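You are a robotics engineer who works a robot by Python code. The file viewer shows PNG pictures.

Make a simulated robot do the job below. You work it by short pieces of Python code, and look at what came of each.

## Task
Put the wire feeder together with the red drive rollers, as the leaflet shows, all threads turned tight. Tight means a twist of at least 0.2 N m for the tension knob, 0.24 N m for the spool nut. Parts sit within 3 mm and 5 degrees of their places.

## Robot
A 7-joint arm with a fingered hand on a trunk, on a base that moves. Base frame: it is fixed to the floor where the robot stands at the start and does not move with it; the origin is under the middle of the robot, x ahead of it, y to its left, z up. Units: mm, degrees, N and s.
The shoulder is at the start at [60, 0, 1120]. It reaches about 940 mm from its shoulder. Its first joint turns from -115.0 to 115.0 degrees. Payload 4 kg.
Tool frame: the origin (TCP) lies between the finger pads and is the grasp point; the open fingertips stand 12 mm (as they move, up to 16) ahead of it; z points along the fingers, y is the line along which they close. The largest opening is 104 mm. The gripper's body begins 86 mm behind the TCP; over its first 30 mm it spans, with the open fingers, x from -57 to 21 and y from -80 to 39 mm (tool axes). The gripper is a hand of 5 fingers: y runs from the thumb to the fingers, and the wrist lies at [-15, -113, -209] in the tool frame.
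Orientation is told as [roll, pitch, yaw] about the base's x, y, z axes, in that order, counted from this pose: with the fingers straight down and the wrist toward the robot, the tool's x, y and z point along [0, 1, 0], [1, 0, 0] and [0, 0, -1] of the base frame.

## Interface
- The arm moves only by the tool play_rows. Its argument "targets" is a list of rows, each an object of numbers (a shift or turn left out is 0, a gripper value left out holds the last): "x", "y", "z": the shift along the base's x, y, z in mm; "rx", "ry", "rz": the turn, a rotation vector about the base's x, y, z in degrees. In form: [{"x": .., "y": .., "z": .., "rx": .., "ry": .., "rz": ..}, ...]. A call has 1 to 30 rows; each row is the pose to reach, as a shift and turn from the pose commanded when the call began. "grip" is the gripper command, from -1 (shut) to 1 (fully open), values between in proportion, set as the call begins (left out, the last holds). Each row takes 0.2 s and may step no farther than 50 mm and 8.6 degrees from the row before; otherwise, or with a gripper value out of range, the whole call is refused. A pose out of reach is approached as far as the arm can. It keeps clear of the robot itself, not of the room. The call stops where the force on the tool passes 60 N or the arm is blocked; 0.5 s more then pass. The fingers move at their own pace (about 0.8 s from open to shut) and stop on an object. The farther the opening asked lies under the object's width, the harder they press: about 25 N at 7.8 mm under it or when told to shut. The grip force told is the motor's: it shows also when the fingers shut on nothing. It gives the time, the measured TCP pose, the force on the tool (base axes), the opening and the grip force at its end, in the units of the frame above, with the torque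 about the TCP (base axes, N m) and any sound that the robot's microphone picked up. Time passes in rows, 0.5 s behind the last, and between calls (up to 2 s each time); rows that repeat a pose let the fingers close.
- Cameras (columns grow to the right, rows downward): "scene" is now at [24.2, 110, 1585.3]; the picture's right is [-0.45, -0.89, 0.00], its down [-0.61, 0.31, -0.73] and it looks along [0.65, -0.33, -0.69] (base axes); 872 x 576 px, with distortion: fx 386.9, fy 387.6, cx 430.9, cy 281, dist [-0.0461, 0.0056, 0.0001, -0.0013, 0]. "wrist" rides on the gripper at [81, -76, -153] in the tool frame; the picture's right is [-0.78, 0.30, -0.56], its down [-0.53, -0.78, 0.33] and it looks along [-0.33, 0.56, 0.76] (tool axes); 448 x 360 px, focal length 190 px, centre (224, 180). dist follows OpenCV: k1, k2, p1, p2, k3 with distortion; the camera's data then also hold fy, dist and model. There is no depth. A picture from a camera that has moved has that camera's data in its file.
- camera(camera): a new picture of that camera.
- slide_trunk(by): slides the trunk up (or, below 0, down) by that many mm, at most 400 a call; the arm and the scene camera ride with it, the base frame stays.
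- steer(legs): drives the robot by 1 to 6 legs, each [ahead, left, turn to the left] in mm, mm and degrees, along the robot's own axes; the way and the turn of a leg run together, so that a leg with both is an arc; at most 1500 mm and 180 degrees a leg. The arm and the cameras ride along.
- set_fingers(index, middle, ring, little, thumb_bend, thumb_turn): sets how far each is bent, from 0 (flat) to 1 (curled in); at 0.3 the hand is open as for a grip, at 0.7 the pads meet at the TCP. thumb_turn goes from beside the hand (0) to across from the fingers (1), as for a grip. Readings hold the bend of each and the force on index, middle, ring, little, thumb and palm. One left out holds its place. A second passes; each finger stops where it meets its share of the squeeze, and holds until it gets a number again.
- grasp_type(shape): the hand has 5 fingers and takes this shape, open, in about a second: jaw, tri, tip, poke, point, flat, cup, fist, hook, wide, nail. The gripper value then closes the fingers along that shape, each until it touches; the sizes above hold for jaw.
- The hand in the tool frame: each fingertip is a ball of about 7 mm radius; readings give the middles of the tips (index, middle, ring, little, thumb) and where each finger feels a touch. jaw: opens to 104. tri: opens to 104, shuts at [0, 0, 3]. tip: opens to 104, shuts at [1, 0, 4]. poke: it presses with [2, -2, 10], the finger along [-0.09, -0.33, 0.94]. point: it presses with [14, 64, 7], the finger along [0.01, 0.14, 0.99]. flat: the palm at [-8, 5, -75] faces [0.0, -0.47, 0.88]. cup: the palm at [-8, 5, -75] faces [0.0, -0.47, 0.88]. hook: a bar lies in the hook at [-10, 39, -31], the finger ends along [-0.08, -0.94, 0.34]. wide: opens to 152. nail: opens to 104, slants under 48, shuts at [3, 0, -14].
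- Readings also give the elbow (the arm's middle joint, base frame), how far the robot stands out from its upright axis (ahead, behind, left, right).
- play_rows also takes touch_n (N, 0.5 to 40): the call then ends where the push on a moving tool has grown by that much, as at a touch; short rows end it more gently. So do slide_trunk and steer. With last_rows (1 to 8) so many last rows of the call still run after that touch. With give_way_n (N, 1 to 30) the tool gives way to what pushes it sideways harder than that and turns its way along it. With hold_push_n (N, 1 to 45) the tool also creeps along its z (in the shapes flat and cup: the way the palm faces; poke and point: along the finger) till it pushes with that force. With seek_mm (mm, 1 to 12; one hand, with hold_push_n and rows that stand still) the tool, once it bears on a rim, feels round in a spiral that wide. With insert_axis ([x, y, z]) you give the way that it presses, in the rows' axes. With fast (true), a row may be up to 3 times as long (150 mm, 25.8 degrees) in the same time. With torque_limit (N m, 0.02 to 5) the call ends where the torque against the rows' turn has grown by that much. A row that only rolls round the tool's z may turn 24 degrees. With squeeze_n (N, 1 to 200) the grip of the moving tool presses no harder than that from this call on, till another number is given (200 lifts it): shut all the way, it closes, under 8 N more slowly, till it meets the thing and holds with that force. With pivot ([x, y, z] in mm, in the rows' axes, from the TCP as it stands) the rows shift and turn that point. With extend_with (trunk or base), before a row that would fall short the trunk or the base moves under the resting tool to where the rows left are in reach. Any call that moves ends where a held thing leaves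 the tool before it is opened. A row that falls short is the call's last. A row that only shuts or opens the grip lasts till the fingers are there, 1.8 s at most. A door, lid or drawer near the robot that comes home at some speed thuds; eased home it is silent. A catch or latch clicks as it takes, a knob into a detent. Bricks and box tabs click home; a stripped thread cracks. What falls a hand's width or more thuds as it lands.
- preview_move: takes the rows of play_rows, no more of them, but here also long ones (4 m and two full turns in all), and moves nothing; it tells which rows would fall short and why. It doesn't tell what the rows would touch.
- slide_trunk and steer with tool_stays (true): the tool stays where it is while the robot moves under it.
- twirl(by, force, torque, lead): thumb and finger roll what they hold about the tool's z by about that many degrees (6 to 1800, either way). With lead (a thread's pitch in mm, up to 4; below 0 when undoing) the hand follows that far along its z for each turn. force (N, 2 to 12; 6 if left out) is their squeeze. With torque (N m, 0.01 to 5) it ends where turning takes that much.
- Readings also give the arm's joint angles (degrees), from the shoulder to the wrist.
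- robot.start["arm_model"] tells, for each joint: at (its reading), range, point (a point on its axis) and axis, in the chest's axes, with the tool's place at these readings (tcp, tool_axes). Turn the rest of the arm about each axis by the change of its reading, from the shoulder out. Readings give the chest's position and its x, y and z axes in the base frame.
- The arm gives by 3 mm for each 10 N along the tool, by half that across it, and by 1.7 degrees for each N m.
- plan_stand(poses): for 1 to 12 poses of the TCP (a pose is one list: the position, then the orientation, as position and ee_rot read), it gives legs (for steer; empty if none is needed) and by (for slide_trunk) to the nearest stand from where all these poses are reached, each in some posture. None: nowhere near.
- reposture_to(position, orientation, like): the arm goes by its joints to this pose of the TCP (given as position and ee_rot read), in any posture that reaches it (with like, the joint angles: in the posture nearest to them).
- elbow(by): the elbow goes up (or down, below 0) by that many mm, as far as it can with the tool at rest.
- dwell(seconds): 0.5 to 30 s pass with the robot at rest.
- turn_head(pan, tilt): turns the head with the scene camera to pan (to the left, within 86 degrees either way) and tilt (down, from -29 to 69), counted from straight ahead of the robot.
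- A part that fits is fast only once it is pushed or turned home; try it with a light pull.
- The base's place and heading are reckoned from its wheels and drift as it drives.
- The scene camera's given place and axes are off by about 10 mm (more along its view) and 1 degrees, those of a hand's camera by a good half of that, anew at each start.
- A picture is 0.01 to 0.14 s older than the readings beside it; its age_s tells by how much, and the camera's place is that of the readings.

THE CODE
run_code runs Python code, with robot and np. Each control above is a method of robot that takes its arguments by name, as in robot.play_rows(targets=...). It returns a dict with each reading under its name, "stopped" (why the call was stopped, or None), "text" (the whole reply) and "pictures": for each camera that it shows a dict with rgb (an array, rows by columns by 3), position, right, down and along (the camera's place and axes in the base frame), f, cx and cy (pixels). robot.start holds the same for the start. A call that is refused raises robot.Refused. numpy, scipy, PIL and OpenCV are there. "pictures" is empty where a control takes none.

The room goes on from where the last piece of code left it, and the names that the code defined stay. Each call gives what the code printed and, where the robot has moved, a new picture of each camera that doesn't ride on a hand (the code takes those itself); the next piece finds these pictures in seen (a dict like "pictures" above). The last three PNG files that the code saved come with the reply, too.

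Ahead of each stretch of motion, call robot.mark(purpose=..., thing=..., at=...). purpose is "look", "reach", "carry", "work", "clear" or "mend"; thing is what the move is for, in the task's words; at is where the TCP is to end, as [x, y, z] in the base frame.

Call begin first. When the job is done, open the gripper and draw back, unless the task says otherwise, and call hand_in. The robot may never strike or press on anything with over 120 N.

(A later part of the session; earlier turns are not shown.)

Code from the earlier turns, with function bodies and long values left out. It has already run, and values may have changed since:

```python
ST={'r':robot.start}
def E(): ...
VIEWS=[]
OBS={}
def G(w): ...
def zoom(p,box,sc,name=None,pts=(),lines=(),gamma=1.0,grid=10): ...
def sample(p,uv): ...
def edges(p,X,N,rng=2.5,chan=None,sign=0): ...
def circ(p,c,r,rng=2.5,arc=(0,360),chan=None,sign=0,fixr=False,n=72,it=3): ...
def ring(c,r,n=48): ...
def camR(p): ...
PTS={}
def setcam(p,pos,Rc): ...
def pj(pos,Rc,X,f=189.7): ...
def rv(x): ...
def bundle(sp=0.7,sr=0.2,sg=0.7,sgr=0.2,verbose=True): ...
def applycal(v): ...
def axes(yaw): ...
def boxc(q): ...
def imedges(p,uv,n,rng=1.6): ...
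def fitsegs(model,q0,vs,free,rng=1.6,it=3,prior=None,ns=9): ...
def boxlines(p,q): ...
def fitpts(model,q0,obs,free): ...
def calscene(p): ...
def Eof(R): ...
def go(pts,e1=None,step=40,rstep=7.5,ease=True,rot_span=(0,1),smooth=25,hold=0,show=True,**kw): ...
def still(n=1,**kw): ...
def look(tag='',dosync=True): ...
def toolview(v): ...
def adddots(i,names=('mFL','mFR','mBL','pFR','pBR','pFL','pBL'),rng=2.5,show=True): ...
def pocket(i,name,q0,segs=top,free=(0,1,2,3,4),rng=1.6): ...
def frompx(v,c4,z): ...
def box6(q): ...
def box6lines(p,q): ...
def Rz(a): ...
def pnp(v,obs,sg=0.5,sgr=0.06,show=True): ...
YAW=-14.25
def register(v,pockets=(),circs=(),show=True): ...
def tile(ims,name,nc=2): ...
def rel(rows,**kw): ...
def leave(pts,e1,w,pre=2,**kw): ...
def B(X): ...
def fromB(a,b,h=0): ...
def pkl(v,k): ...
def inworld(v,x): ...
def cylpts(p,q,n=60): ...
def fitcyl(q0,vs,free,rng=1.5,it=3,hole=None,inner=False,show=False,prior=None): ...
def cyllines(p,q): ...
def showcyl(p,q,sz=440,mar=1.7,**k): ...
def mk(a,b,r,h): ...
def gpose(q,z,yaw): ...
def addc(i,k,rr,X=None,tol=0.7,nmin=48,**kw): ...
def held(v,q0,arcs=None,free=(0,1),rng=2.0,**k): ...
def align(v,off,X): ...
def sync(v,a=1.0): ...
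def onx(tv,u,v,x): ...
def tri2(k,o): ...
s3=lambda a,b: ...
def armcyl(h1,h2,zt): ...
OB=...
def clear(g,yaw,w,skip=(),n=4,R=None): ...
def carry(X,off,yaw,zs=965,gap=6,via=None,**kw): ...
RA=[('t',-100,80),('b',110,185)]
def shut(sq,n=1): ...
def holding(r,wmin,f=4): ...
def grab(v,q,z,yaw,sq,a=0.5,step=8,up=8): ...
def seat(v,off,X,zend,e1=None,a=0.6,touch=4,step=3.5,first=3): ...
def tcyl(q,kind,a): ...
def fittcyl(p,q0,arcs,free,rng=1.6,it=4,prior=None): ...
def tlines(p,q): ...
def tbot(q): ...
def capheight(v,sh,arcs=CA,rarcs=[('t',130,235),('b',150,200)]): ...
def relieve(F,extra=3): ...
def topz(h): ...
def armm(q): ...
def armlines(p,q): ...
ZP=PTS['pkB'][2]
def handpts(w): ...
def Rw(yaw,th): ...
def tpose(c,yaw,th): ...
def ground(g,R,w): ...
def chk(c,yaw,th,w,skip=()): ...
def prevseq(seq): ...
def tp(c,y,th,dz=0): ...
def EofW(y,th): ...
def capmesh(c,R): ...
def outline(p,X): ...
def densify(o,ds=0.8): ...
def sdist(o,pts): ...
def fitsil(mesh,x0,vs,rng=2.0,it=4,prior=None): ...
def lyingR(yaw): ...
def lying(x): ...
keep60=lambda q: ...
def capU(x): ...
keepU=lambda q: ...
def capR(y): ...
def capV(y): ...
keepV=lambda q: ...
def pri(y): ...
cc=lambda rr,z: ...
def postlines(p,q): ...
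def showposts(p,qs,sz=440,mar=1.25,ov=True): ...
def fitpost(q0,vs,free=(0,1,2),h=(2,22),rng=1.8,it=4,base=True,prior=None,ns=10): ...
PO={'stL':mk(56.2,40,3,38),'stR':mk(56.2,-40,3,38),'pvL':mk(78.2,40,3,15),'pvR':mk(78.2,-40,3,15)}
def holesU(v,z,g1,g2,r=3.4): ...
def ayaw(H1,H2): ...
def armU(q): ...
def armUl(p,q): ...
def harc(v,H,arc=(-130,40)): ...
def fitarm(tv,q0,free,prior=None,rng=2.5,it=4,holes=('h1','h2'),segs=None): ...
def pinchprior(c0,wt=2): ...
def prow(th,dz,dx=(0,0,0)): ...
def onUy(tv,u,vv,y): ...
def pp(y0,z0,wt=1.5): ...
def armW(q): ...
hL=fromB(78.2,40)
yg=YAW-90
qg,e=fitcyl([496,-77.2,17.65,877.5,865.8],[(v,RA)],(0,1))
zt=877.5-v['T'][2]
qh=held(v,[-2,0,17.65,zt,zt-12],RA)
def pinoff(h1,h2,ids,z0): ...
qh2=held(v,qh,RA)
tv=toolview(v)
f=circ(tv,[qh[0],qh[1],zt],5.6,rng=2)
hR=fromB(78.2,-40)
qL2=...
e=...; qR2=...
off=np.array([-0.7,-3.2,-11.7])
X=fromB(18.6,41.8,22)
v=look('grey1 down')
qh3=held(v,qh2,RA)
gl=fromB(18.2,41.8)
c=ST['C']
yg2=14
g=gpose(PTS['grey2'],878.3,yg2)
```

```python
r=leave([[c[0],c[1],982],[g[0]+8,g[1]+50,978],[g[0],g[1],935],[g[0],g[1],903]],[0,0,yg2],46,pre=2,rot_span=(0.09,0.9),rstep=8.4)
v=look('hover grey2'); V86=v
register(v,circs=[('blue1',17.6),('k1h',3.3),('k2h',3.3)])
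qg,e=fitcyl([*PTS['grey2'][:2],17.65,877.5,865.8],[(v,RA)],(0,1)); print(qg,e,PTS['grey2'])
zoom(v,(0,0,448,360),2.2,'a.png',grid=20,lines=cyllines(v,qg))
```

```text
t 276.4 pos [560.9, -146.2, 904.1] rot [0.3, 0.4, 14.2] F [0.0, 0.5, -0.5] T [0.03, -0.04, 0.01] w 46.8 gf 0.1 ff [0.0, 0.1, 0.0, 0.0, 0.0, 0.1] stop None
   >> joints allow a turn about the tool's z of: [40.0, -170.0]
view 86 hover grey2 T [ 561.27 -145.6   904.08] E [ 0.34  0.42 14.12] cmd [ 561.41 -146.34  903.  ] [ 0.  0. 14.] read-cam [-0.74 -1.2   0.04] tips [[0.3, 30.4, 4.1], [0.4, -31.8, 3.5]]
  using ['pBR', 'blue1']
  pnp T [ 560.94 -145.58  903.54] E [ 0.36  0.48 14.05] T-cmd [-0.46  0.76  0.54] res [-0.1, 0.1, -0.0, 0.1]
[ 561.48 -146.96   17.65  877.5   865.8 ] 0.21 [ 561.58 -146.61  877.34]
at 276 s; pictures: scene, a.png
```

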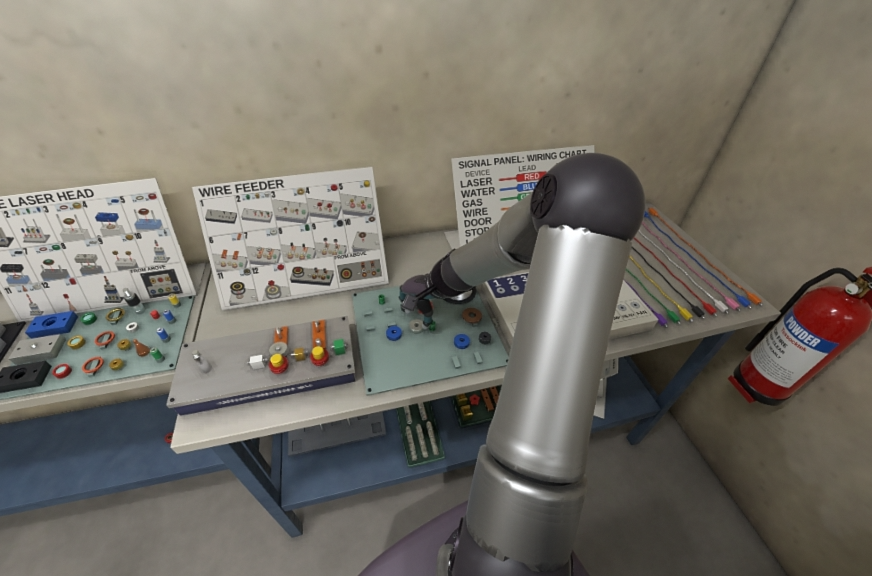

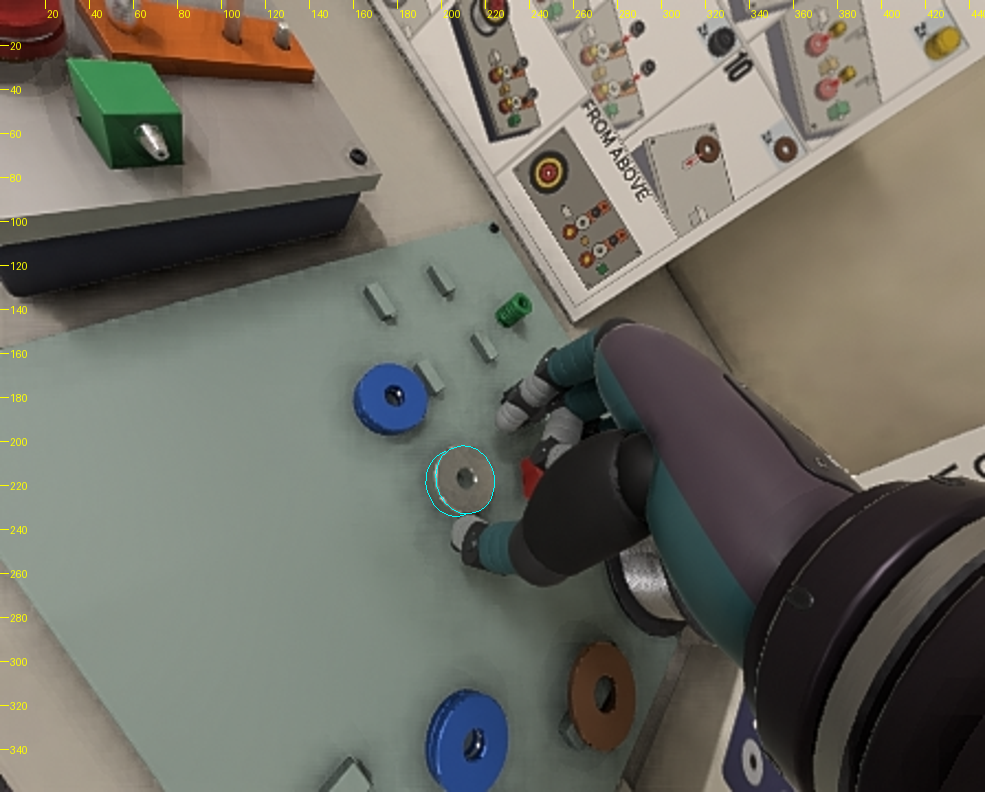

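```python
GOFF=np.array([0.0,0.2,0])
sync(v,0.6); g=gpose(qg,878.4,yg2)
r=go([g+[0,0,10],g],[0,0,yg2],step=8)
r=still(5,grip=-1,squeeze_n=12)
print(holding(r,28))
v=look('grey2 held'); register(v,circs=[('blue1',17.6),('k2h',3.3)])
zt=877.5-v['T'][2]
qh=held(v,[-1,0,17.65,zt,zt-11.7],RA)
tv=toolview(v); f=circ(tv,[qh[0],qh[1],zt],5.6,rng=2); print(f['c'],f['r'],f['n'])
showcyl(tv,qh,sz=600).save('a.png')
```

```text
t 277.6 pos [559.3, -147.3, 879.6] rot [-0.1, 0.3, 14.0] F [0.1, 0.0, 0.1] T [-0.01, -0.01, 0.01] w 46.8 gf 0.1 ff [0.0, 0.1, 0.1, 0.1, 0.1, 0.1] stop None
   >> joints allow a turn about the tool's z of: [360.0, -170.0]
t 279.9 pos [559.3, -147.2, 879.5] rot [-0.2, 0.3, 14.0] F [0.5, -0.3, -0.1] T [0.0, -0.04, 0.02] w 28.3 gf 12.5 ff [11.8, 0.1, 0.1, 0.0, 11.8, 0.1] stop None
   >> mean force: [0.13, 0.11, -0.11] | touch: [[-0.6, 16.7, 4.2], -, -, -, [-0.2, -17.6, 2.8]] | joints allow a turn about the tool's z of: [360.0, -170.0]
True
view 87 grey2 held T [ 558.97 -146.74  879.01] E [-0.1   0.17 14.06] cmd [ 561.53 -147.16  878.4 ] [ 0.  0. 14.] read-cam [ 0.67 -0.91  0.97] tips [[0.1, 20.8, 4.0], [0.0, -22.1, 3.0]]
  using ['blue1']
  pnp T [ 559.19 -146.53  878.89] E [-0.05  0.06 14.09] T-cmd [-2.34  0.62  0.49] res [0.1, 0.0]
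  in hand [  0.19  -0.4   17.65  -1.39 -13.09] 0.16
[ 0.35 -0.33 -1.39] 5.55289514204713 61
at 280 s; pictures: scene, a.png
```

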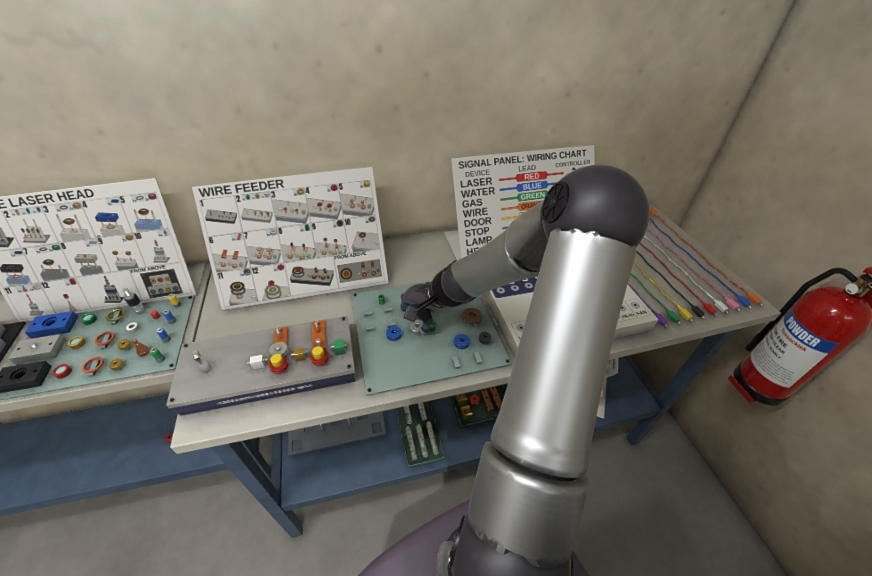

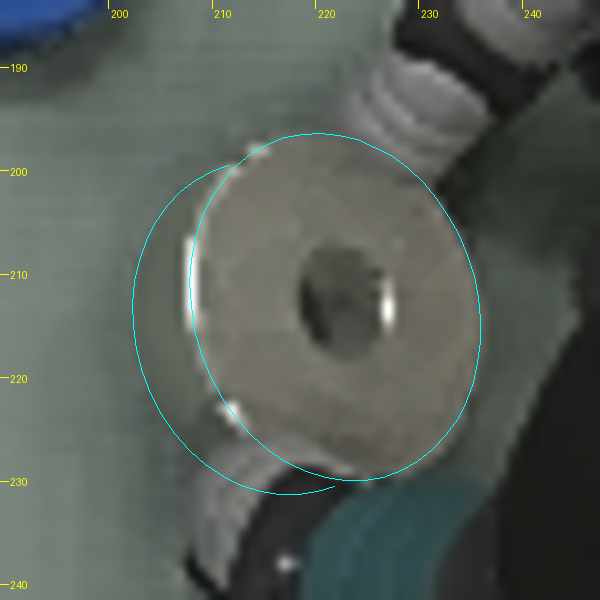

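```python
OB.pop('grey2')
yg=YAW-90+3
X=fromB(18.3,-39.0,22); off=np.array([qh[0],qh[1],qh[4]])
robot.mark(purpose='carry',thing='second grey pressure roller',at=[float(a) for a in X-Rz(yg)@off+[0,0,-12]])
tgt=X-Rz(yg)@off; p=ST['C']
r=go([[p[0],p[1],975],[tgt[0]-8,tgt[1]-60,985],[tgt[0],tgt[1],tgt[2]+26],tgt+[0,0,5]],[0,0,yg],rot_span=(0.1,0.88),rstep=8.2)
v=look('grey2 over pin'); V88=v
register(v,circs=[('blue1',17.6),('k1h',3.3)])
qh2=held(v,qh,RA)
tv=toolview(v); f=circ(tv,[qh[0],qh[1],zt],5.6,rng=2); print(f['c'],f['r'],f['n'])
print('roller',B(inworld(v,[qh2[0],qh2[1],qh2[4]])))
qR2,e=fitsegs(armm,[hR[0],hR[1],YAW-0.7,ZP+8,13,10,69,8],[(v,[('tBL','tFL',0.05,0.55),('tBR','tFR',0.05,0.55),('tBL','tBR')])],(0,1,2)); print(qR2,B([qR2[0],qR2[1],qR2[3]]),e, 'pin',B(np.array([qR2[0],qR2[1],ZP])-59.6*axes(qR2[2])[0]))
zoom(v,(110,160,290,330),5.5,'a.png',gamma=0.8,lines=armlines(v,qR2)+cyllines(tv,qh2)+postlines(v,PO['stL'])+postlines(v,PO['stR'])+cyllines(v,[gl[0],gl[1],17.65,ZP+20,ZP+8]))
```

```text
t 286.2 pos [578.8, 74.9, 950.2] rot [-0.5, -0.2, -101.1] F [-0.9, 0.2, -0.2] T [0.02, 0.0, 0.0] w 28.3 gf 11.9 ff [11.7, 0.0, 0.0, 0.1, 11.7, 0.0] stop None
   >> touch: [[0.3, 17.3, 4.0], -, -, -, [-0.6, -18.1, 2.9]] | joints allow a turn about the tool's z of: [80.0, -300.0]
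view 88 grey2 over pin T [579.04  74.87 949.67] E [  -0.48   -0.19 -101.14] cmd [577.08  75.3  949.78] [   0.      0.   -101.25] read-cam [-0.48  0.06  1.06] tips [[0.1, 20.8, 4.0], [0.0, -22.1, 3.0]]
  using ['mBL', 'pBR', 'blue1']
  pnp T [578.23  75.01 949.64] E [  -0.52   -0.2  -101.19] T-cmd [ 1.14 -0.29 -0.14] res [-0.1, 0.1, 0.3, 0.0, 0.3, 0.1]
  in hand [ -0.88  -0.33  17.65  -1.39 -13.09] 0.22
[ 0.11 -0.27 -1.39] 6.1412183399945315 50
roller [ 19.37 -37.98  26.86]
[634.38  59.71 -14.83 917.69  13.    10.    69.     8.  ] [ 78.06 -39.8    8.  ] 0.11579296828309273 pin [ 18.47 -39.19   0.  ]
at 286 s; pictures: scene, a.png
```

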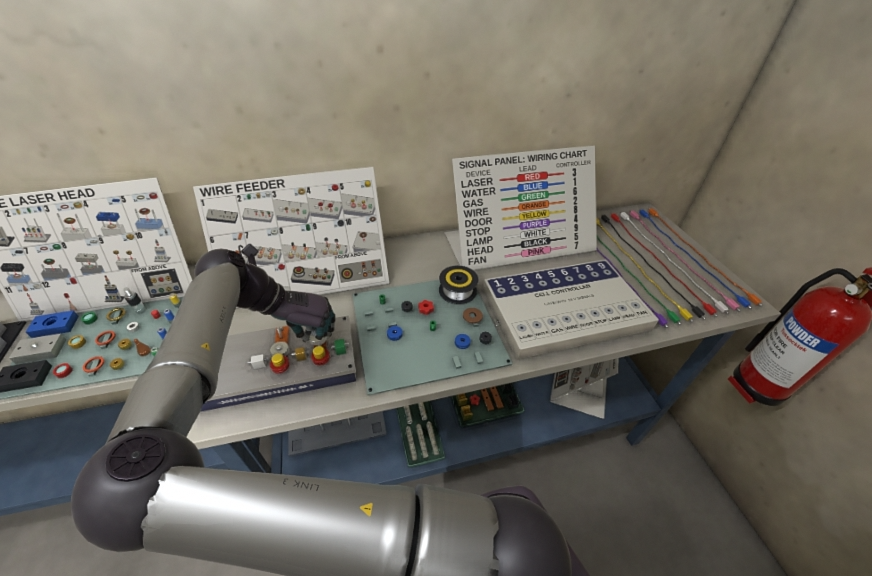

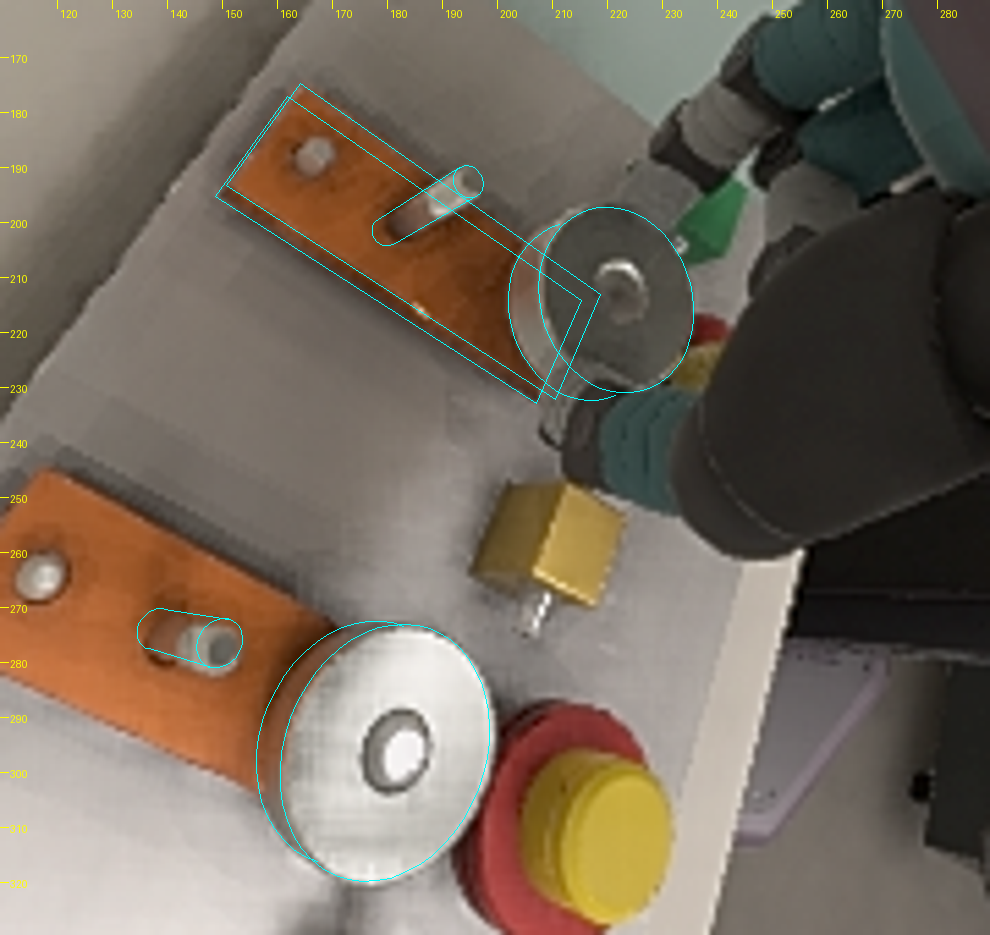

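```python
off=np.array([-0.4,-0.3,-13.1]); X=fromB(18.5,-39.2,22)
r=seat(v,off,X,931.3,e1=[0,0,yg],a=0.6,touch=3,step=3.0,first=3)
v=look('grey2 down'); register(v,circs=[('blue1',17.6),('k1h',3.3)])
qh3=held(v,qh2,RA); print('roller',B(inworld(v,[qh3[0],qh3[1],qh3[4]])))
zoom(v,(160,150,290,270),7,'a.png',gamma=0.8)
```

```text
t 288.0 pos [576.8, 75.8, 932.5] rot [0.1, 0.2, -101.2] F [0.0, 0.2, 0.4] T [0.01, 0.02, 0.0] w 28.3 gf 11.8 ff [11.5, 0.1, 0.0, 0.0, 11.6, 0.1] stop None
   >> touch: [[0.4, 17.2, 3.9], -, -, -, [0.1, -18.4, 2.9]] | joints allow a turn about the tool's z of: [80.0, -310.0]
view 89 grey2 down T [576.72  75.47 932.  ] E [   0.12    0.18 -101.23] cmd [577.14  74.53 931.3 ] [   0.      0.   -101.25] read-cam [0.16 0.66 1.  ] tips [[0.1, 20.8, 4.0], [0.0, -22.1, 3.0]]
  using ['mBL', 'pBR', 'blue1', 'k1h']
  pnp T [576.47  74.7  932.06] E [   0.11    0.13 -101.24] T-cmd [-0.67  0.17  0.76] res [0.0, 0.1, 0.1, -0.2, 0.2, -0.1, -0.3, -0.1]
  in hand [ -0.91  -0.27  17.65  -1.39 -13.09] 0.21
roller [ 17.94 -38.61   9.28]
at 288 s; pictures: scene, a.png
```

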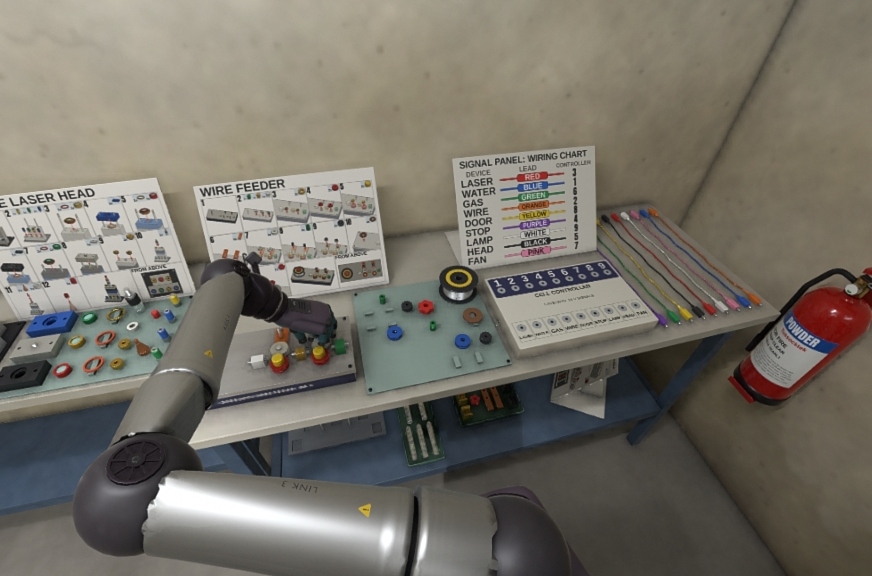

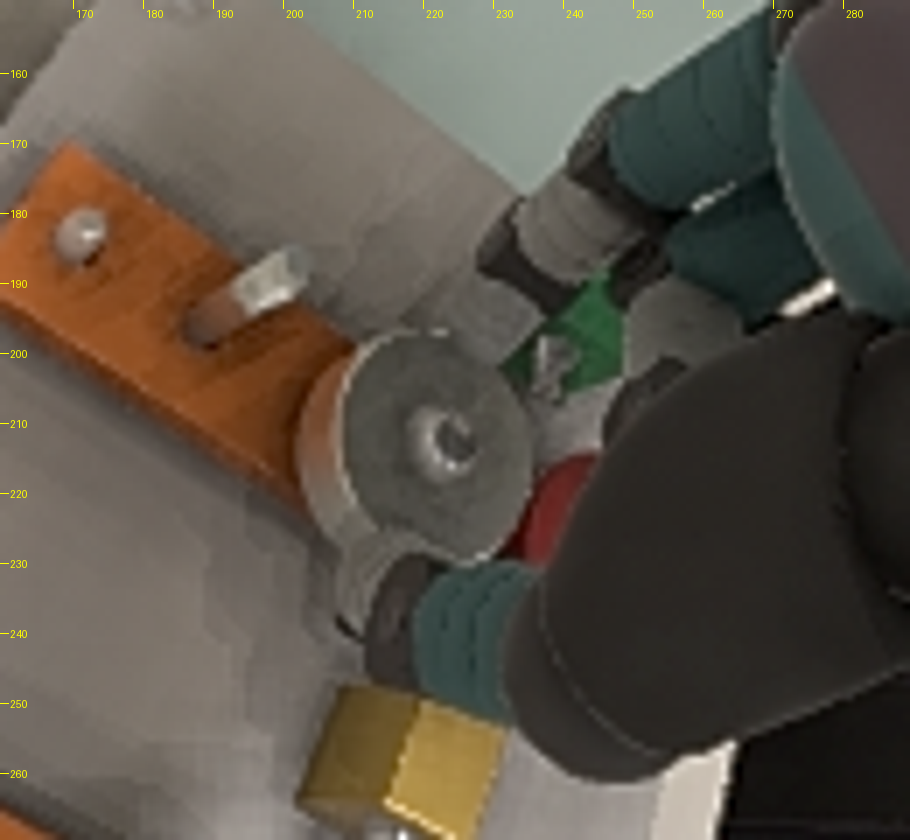

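```python
gr=fromB(18.2,-39); OB['greyR']=[(gr[0],gr[1],17.8,ZP+20)]
SP={}
for nm,c0,ids in (('spr1',(676.8,-106.4),(68,69,86,54,80,27)),('spr2',(542.2,-176.4),(74,75,82,54,38,18))):
    q=np.array([*c0,6.8,889.5,866,3.8])
    vs=[(VIEWS[i],[('t',-70,70),('b',125,235),('h',0,360)]) for i in ids]
    q,e=fitcyl(q,vs,(0,1,2,3,5),rng=2); print(nm,q,e); SP[nm]=q
    tile([showcyl(VIEWS[i],q,sz=330) for i in ids],nm+'.png',nc=3)
    for y in (-104,-90,-75): print(y,clear([q[0],q[1],886],y,28,skip=(nm,)))
for lat in (40,-40): print(clear(fromB(56.2,lat,28.5),YAW-90,26,skip=('plate',),n=5))
```

```text
spr1 [ 676.72 -106.97    7.2   887.86  866.      4.18] 0.21
-104 [(23.7, 'ribs', 'index'), (26.0, 'k1', 'index'), (51.8, 'nut', 'index'), (67.0, 'blue1', 'little')]
-90 [(26.2, 'ribs', 'thumb'), (32.7, 'k1', 'index'), (54.6, 'nut', 'ring'), (67.9, 'blue1', 'little')]
-75 [(21.3, 'ribs', 'thumb'), (34.9, 'k1', 'ring'), (54.2, 'nut', 'little'), (68.5, 'plate', 'thumb')]
spr2 [ 542.28 -178.31    7.58  887.22  866.      3.96] 0.21
-104 [(33.4, 'nut', 'thumb'), (36.1, 'washer', 'index'), (38.1, 'blue1', 'thumb'), (39.5, 'blue2', 'index')]
-90 [(31.2, 'nut', 'index'), (37.3, 'washer', 'index'), (39.5, 'blue1', 'thumb'), (45.3, 'blue2', 'ring')]
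-75 [(24.4, 'nut', 'index'), (42.2, 'washer', 'index'), (42.7, 'spool', 'index'), (43.2, 'blue1', 'thumb')]
[(9.0, 'stL', 'thumb'), (10.8, 'armL', 'thumb'), (16.9, 'greyL', 'thumb'), (20.7, 'pvL', 'thumb'), (26.4, 'stR', 'index')]
[(9.0, 'stR', 'thumb'), (10.8, 'armR', 'thumb'), (17.3, 'greyR', 'thumb'), (20.7, 'pvR', 'thumb'), (34.7, 'capR', 'little')]
at 288 s; pictures: spr1.png, spr2.png
```

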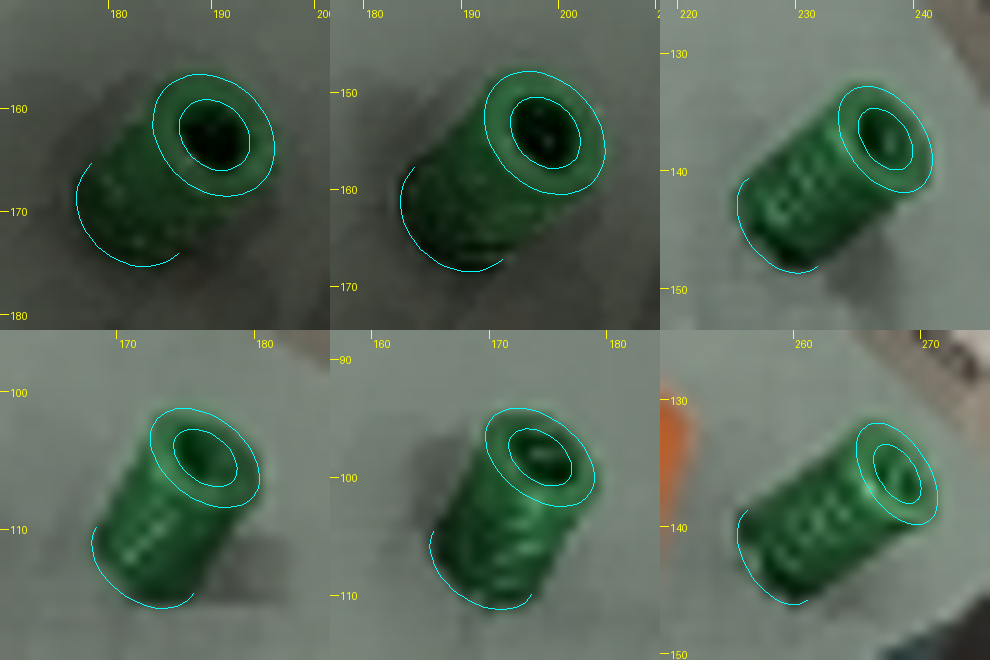

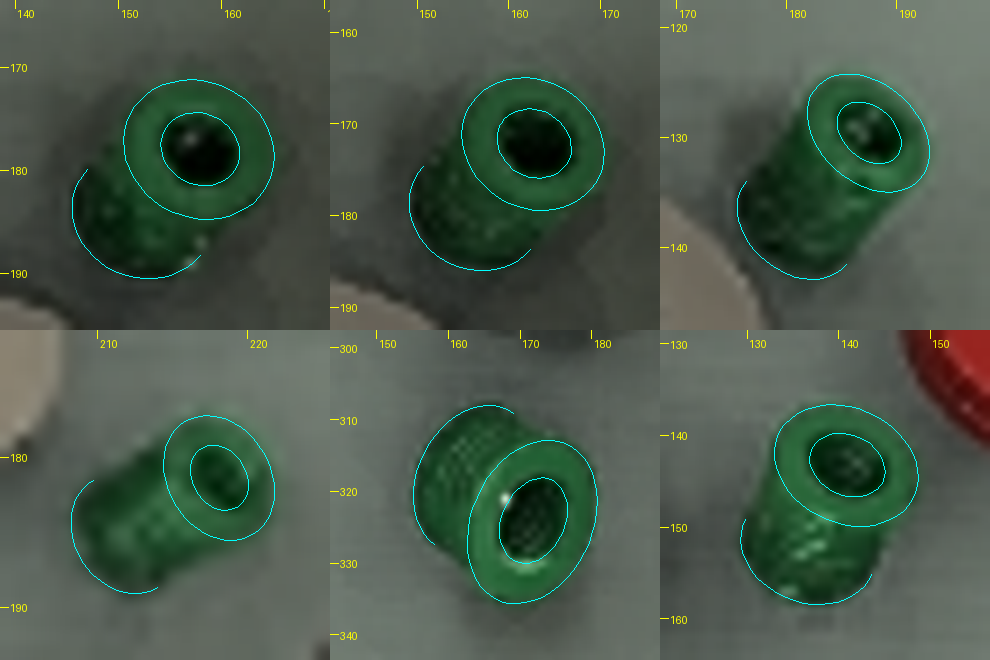

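```python
for nm in SP: SP[nm][2]=7.45; SP[nm][3]=887.8; SP[nm][5]=4; OB[nm]=[(SP[nm][0],SP[nm][1],7.5,888)]
c=ST['C']; ys=-95
g=gpose(SP['spr1'],884,ys)
robot.mark(purpose='reach',thing='first green spring',at=[float(a) for a in g])
r=leave([[c[0],c[1],980],[g[0]-20,g[1]+35,975],[g[0],g[1],935],[g[0],g[1],906]],[0,0,ys],40,pre=2,rot_span=(0.15,0.8))
v=look('hover spr1'); V90=v
register(v,circs=[('blue1',17.6),('k1h',3.3),('k2h',3.3)])
SA=[('t',-70,70),('b',125,235),('h',0,360)]
qg,e=fitcyl(SP['spr1'],[(v,SA)],(0,1)); print(qg,e)
zoom(v,(0,0,448,360),2.2,'a.png',grid=20,lines=cyllines(v,qg))
```

```text
t 291.5 pos [675.8, -105.4, 909.2] rot [0.2, 0.0, -95.0] F [0.8, -0.3, -0.8] T [0.0, -0.02, -0.02] w 39.1 gf 0.1 ff [0.0, 0.0, 0.1, 0.1, 0.1, 0.0] stop None
   >> joints allow a turn about the tool's z of: [40.0, -200.0]
view 90 hover spr1 T [ 676.18 -105.92  909.03] E [  0.14  -0.05 -94.99] cmd [ 676.52 -106.95  906.  ] [  0.   0. -95.] read-cam [-0.77  1.03  0.34] tips [[0.1, 26.8, 3.9], [0.3, -27.2, 2.9]]
  using ['mBL', 'k2h']
  pnp T [ 676.56 -107.06  909.41] E [  0.09  -0.13 -95.01] T-cmd [ 0.05 -0.11  3.41] res [-0.1, -0.4, 0.5, 0.3]
[ 675.73 -106.71    7.45  887.8   866.      4.  ] 0.2
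at 292 s; pictures: scene, a.png
```

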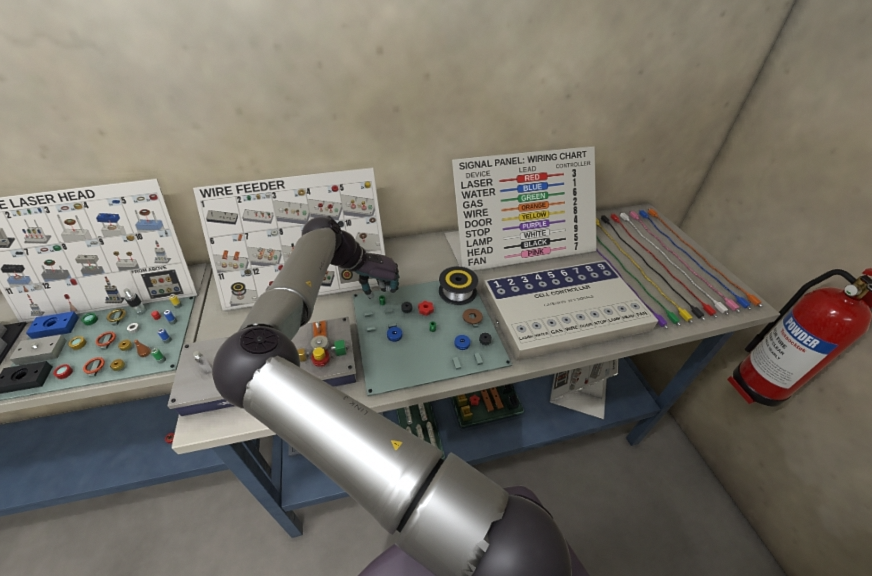

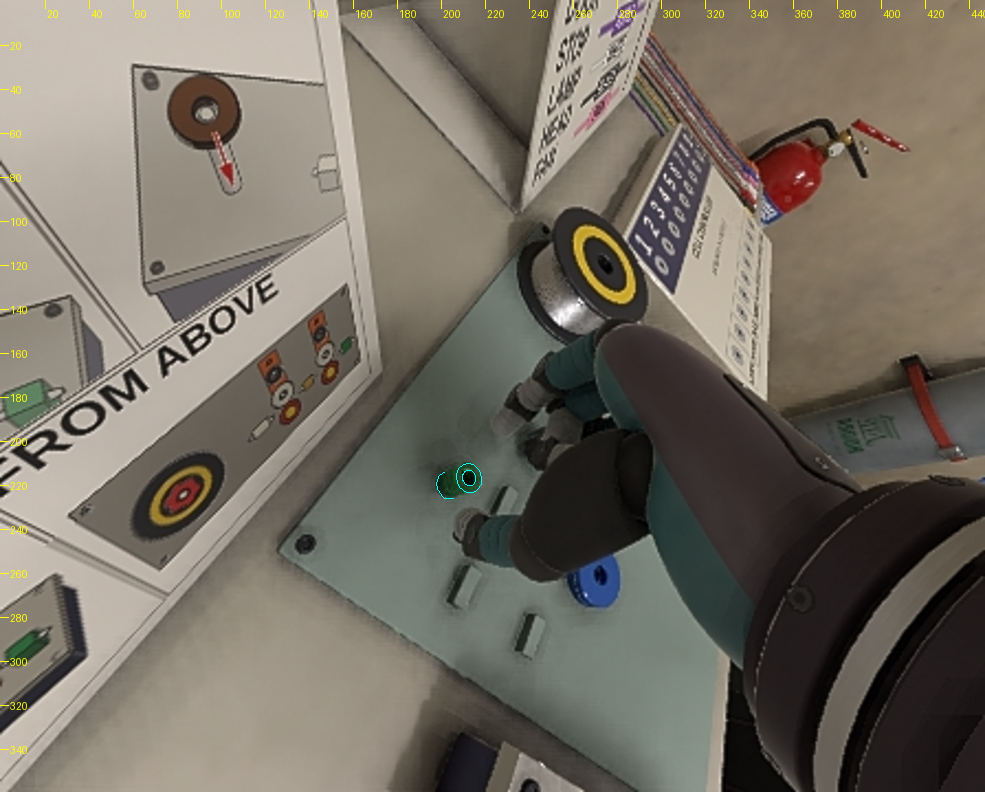

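```python
OBS.pop((90,'k2h')); register(v)
qg,e=fitcyl(SP['spr1'],[(v,SA)],(0,1)); print(qg,e)
sync(v,0.6); g=gpose(qg,884,ys)
r=go([g+[0,0,12],g],[0,0,ys],step=8,grip=G(27))
v=look('at spr1'); register(v)
qg,e=fitcyl(SP['spr1'],[(v,SA)],(0,1)); print(qg,e,'U',Rz(ys).T@(np.array([qg[0],qg[1],887.8])-v['T']))
showcyl(v,qg,sz=500,mar=3).save('a.png')
```

```text
using ['mBL']
  pnp T [ 676.71 -107.26  909.06] E [  0.11  -0.11 -94.98] T-cmd [ 0.19 -0.31  3.06] res [-0.0, -0.3]
[ 676.07 -106.77    7.45  887.8   866.      4.  ] 0.19
t 292.7 pos [675.3, -105.8, 881.5] rot [0.2, 0.0, -95.0] F [-0.6, -0.1, -0.1] T [-0.04, 0.0, 0.0] w 25.5 gf 0.1 ff [0.1, 0.1, 0.0, 0.0, 0.0, 0.0] stop None
   >> joints allow a turn about the tool's z of: [50.0, -200.0]
view 91 at spr1 T [ 675.64 -106.66  880.99] E [  0.18  -0.1  -94.96] cmd [ 675.87 -106.75  884.  ] [  0.   0. -95.] read-cam [-0.68  1.72  1.01] tips [[0.3, 19.5, 3.7], [0.3, -20.6, 3.0]]
  using ['mBL']
  pnp T [ 676.07 -107.31  880.67] E [  0.16  -0.16 -94.94] T-cmd [ 0.2  -0.56 -3.33] res [-0.1, 0.0]
[ 677.57 -106.99    7.45  887.8   866.      4.  ] 0.25 U [-0.45  1.46  7.13]
at 293 s; pictures: scene, a.png
```

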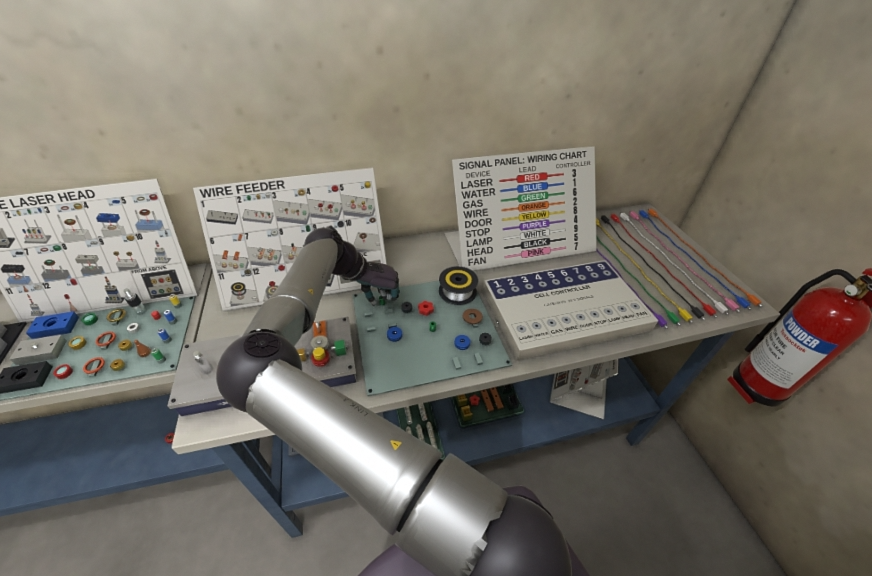

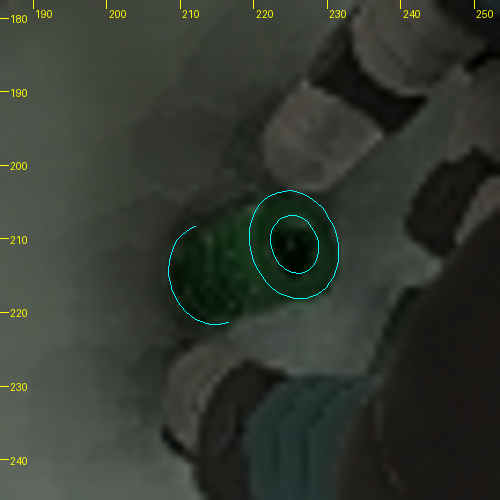

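```python
r=shut(5,n=3); print(holding(r,8,3))
v=look('spr1 held'); register(v)
zt=887.8-881.4
qh=held(v,[-0.5,1,7.45,zt,zt-21.8,4],SA)
showcyl(toolview(v),qh,sz=500,mar=3).save('a.png')
```

```text
t 294.4 pos [675.2, -105.3, 881.4] rot [0.2, 0.0, -95.0] F [0.0, -0.4, 0.3] T [0.0, 0.01, 0.02] w 7.6 gf 5.1 ff [5.5, 0.1, 0.1, 0.1, 5.6, 0.0] stop None
   >> mean force: [-0.07, -0.08, 0.0] | touch: [[0.1, 5.9, 3.5], -, -, -, [0.6, -8.3, 3.2]] | joints allow a turn about the tool's z of: [50.0, -200.0]
False
view 92 spr1 held T [ 675.49 -105.64  881.16] E [  0.17  -0.04 -94.95] cmd [ 675.87 -106.75  884.  ] [  0.   0. -95.] read-cam [-0.59  0.68  0.48] tips [[0.7, 10.9, 4.9], [-0.4, -14.2, 2.9]]
  using ['mBL']
  pnp T [ 675.99 -106.49  881.07] E [  0.16  -0.09 -94.92] T-cmd [ 0.11  0.27 -2.93] res [-0.0, -0.1]
  in hand [ -1.22   0.58   7.45   6.4  -15.4    4.  ] 0.18
at 294 s; pictures: scene, a.png
```

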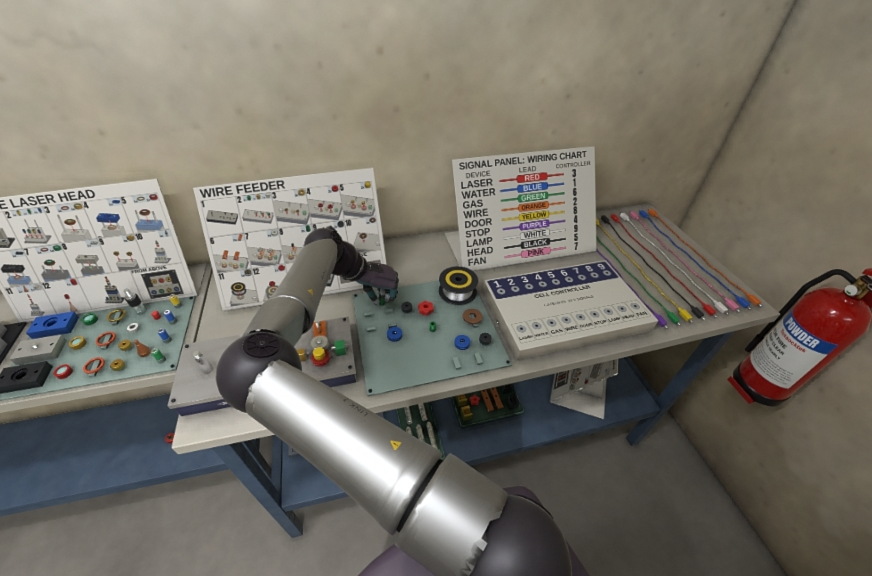

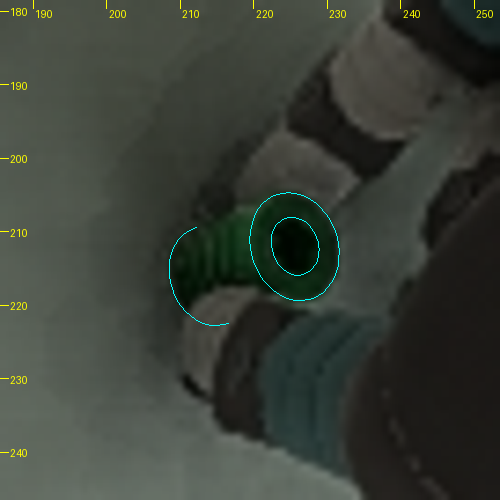

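```python
OB.pop('spr1')
X=fromB(56.2,40,38); off=np.array([qh[0],qh[1],qh[4]])
robot.mark(purpose='carry',thing='first green spring',at=[float(a) for a in X-Rz(ys)@off+[0,0,-30]])
ST['C']=np.array([675.9,-106.6,883.])
r=carry(X,off,ys,zs=978,gap=6,step=36)
v=look('spr1 over stud'); V93=v
register(v,circs=[('blue1',17.6),('k1h',3.3)])
qh2=held(v,qh,SA); tv=toolview(v)
ft=circ(tv,[qh[0],qh[1],qh[3]],4,rng=2); print('top hole',ft['c'],ft['r'])
qb,e=fitcyl(qh2,[(tv,[('b',110,200)])],(0,1)); print('bottom',qb,e)
print('spring',B(inworld(v,[qh2[0],qh2[1],qh2[4]])))
qq,e=fitpost([*PO['stL'][:4],ZP+8],[v],free=(0,1),h=(2,16)); print(B([qq[0],qq[1],ZP]),e)
zoom(v,(160,170,260,250),9,'a.png',gamma=0.8,lines=cyllines(tv,qh2)+postlines(v,[*PO['stL'][:4],ZP+8])+postlines(v,[*PO['pvL'][:4],ZP+8]))
```

```text
t 297.8 pos [630.4, 142.6, 969.9] rot [0.2, 0.0, -95.0] F [-0.2, -0.8, -0.5] T [0.04, 0.0, -0.01] w 7.8 gf 4.8 ff [5.6, 0.0, 0.1, 0.1, 5.5, 0.0] stop None
   >> touch: [[0.5, 5.8, 4.5], -, -, -, [1.3, -7.5, 3.1]] | joints allow a turn about the tool's z of: [30.0, -250.0]
view 93 spr1 over stud T [630.79 142.55 969.54] E [  0.19  -0.11 -94.98] cmd [632.15 141.28 969.09] [  0.   0. -95.] read-cam [-0.78  0.1   0.72] tips [[0.7, 10.9, 4.9], [-0.4, -14.2, 2.9]]
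  using ['mFR', 'mBL', 'pBR', 'blue1', 'k1h']
  pnp T [631.05 142.72 969.11] E [  0.17  -0.14 -94.99] T-cmd [-1.09  1.44  0.02] res [0.1, 0.4, -0.1, 0.2, -0.0, -0.2, 0.2, 0.0, -0.2, -0.1]
  in hand [ -1.76   0.51   7.45   6.4  -15.4    4.  ] 0.18
top hole [-1.68  0.79  6.4 ] 3.731181022828834
bottom [ -1.36   0.31   7.45   6.4  -15.4    4.  ] 0.18
spring [54.68 41.62 44.02]
[54.61 39.31  0.  ] 0.11
at 298 s; pictures: scene, a.png
```

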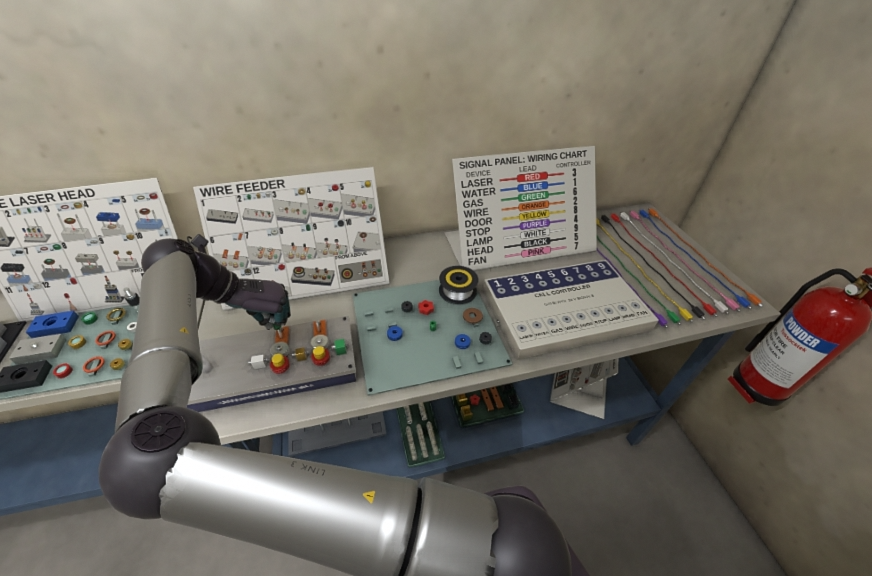

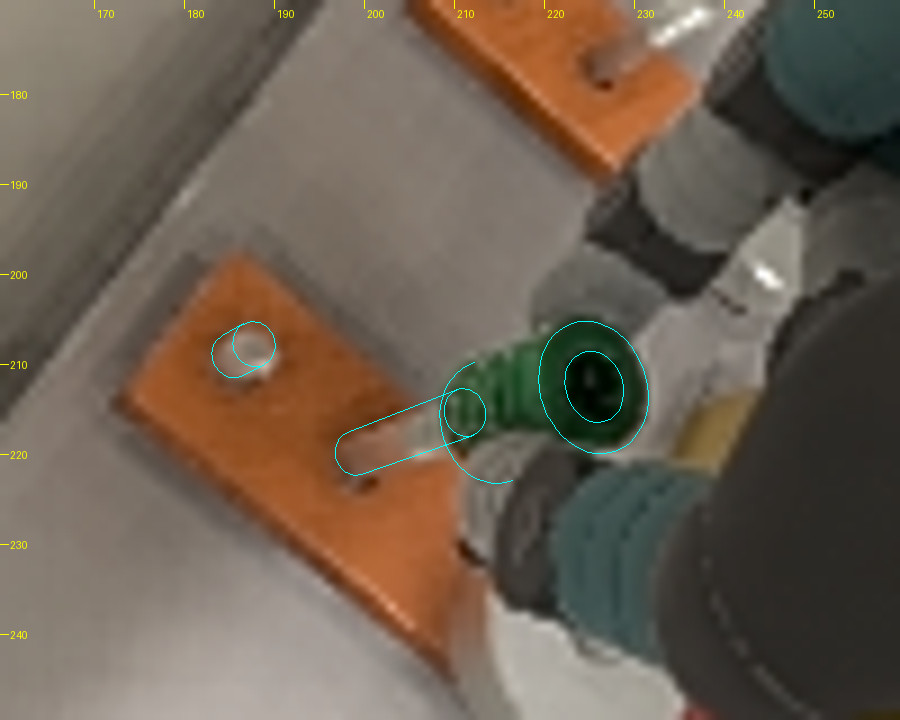

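```python
off=np.array([-1.5,0.45,-15.4]); X=fromB(55.4,40.2,38)
r=seat(v,off,X,ZP+8+15.4+0.8,e1=[0,0,ys],a=0.6,touch=2.5,step=4.5,first=3.5)
v=look('spr1 down'); register(v,circs=[('blue1',17.6),('k1h',3.3)])
qh3=held(v,qh2,[('t',-70,70)]); print('spring',B(inworld(v,[qh3[0],qh3[1],qh3[4]])))
zoom(v,(170,170,270,250),9,'a.png',gamma=0.8,lines=cyllines(tv,qh2)+postlines(v,[*PO['stL'][:4],ZP+8])+postlines(v,[*PO['pvL'][:4],ZP+8]))
```

```text
t 299.9 pos [631.4, 143.1, 934.6] rot [0.2, 0.0, -95.0] F [0.1, 0.4, -0.2] T [0.0, 0.02, 0.04] w 7.7 gf 5.1 ff [5.6, 0.0, 0.0, 0.0, 5.5, 0.0] stop None
   >> touch: [[-0.7, 5.2, 4.1], -, -, -, [1.8, -9.0, 2.7]] | joints allow a turn about the tool's z of: [40.0, -250.0]
view 94 spr1 down T [631.64 142.66 934.29] E [  0.21  -0.05 -94.97] cmd [631.49 141.42 933.89] [  0.   0. -95.] read-cam [-0.47  0.89  0.63] tips [[0.7, 10.9, 4.9], [-0.4, -14.2, 2.9]]
  using ['mBL', 'pBR', 'blue1', 'k1h']
  pnp T [631.76 142.21 934.35] E [  0.2   -0.1  -94.94] T-cmd [0.27 0.79 0.46] res [-0.2, 0.0, 0.1, 0.0, 0.2, -0.1, -0.0, -0.0]
  in hand [ -1.08   0.78   7.45   6.4  -15.4    4.  ] 0.28
spring [55.87 40.69  9.26]
at 300 s; pictures: scene, a.png
```

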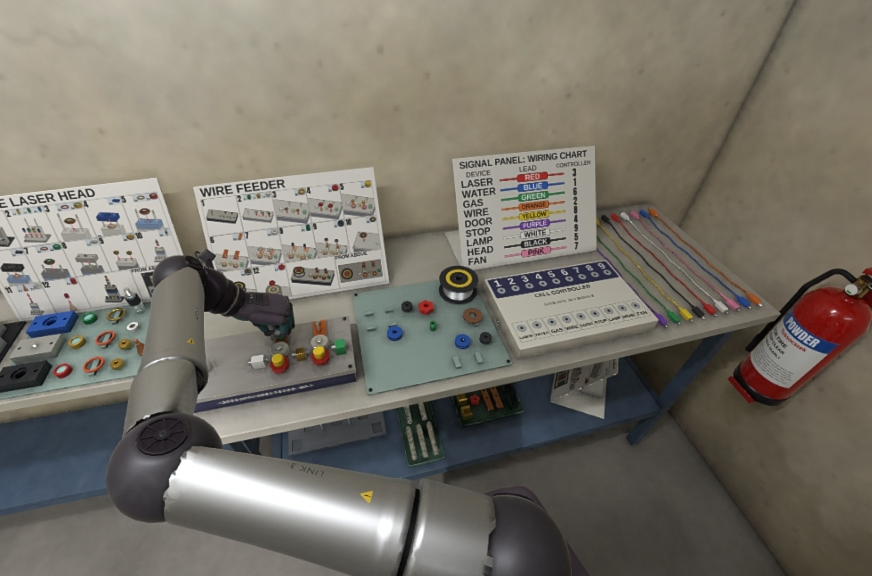

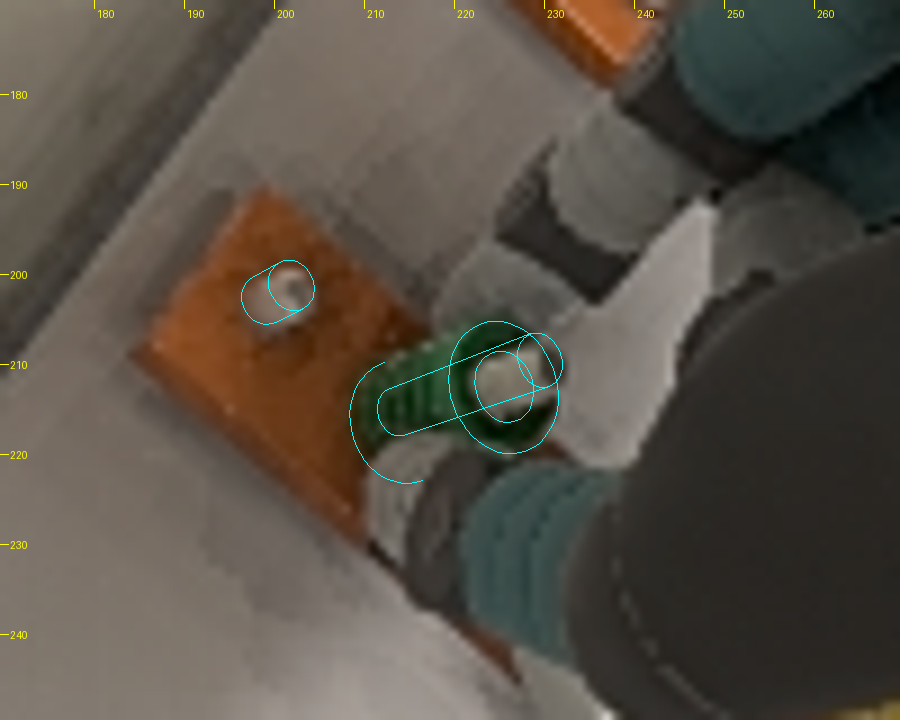

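```python
c=ST['C']
g=gpose(SP['spr2'],882.5,ys)
robot.mark(purpose='reach',thing='second green spring',at=[float(a) for a in g])
r=leave([[c[0],c[1],980],[g[0]+14,g[1]+50,975],[g[0],g[1],935],[g[0],g[1],905]],[0,0,ys],28,pre=2,rot_span=(0.15,0.8))
v=look('hover spr2'); V95=v
register(v,circs=[('blue1',17.6),('k1h',3.3)])
qg,e=fitcyl(SP['spr2'],[(v,SA)],(0,1)); print(qg,e)
zoom(v,(0,0,448,360),2.2,'a.png',grid=20,lines=cyllines(v,qg))
```

```text
t 304.4 pos [542.5, -178.7, 906.7] rot [-0.1, 0.3, -95.0] F [0.1, 0.4, 0.3] T [-0.01, 0.03, 0.01] w 25.6 gf 0.1 ff [0.0, 0.0, 0.0, 0.1, 0.0, 0.0] stop None
   >> joints allow a turn about the tool's z of: [120.0, -280.0]
view 95 hover spr2 T [ 542.87 -179.15  906.3 ] E [ -0.11   0.2  -94.99] cmd [ 542.08 -178.29  905.  ] [  0.   0. -95.] read-cam [-0.74  0.9   0.8 ] tips [[0.4, 20.9, 4.3], [0.8, -21.7, 4.3]]
  using ['blue1', 'k1h']
  pnp T [ 543.26 -179.7   905.74] E [ -0.12   0.13 -94.98] T-cmd [ 1.18 -1.42  0.74] res [0.0, -0.2, -0.1, 0.3]
[ 542.21 -178.23    7.45  887.8   866.      4.  ] 0.1
at 304 s; pictures: scene, a.png
```

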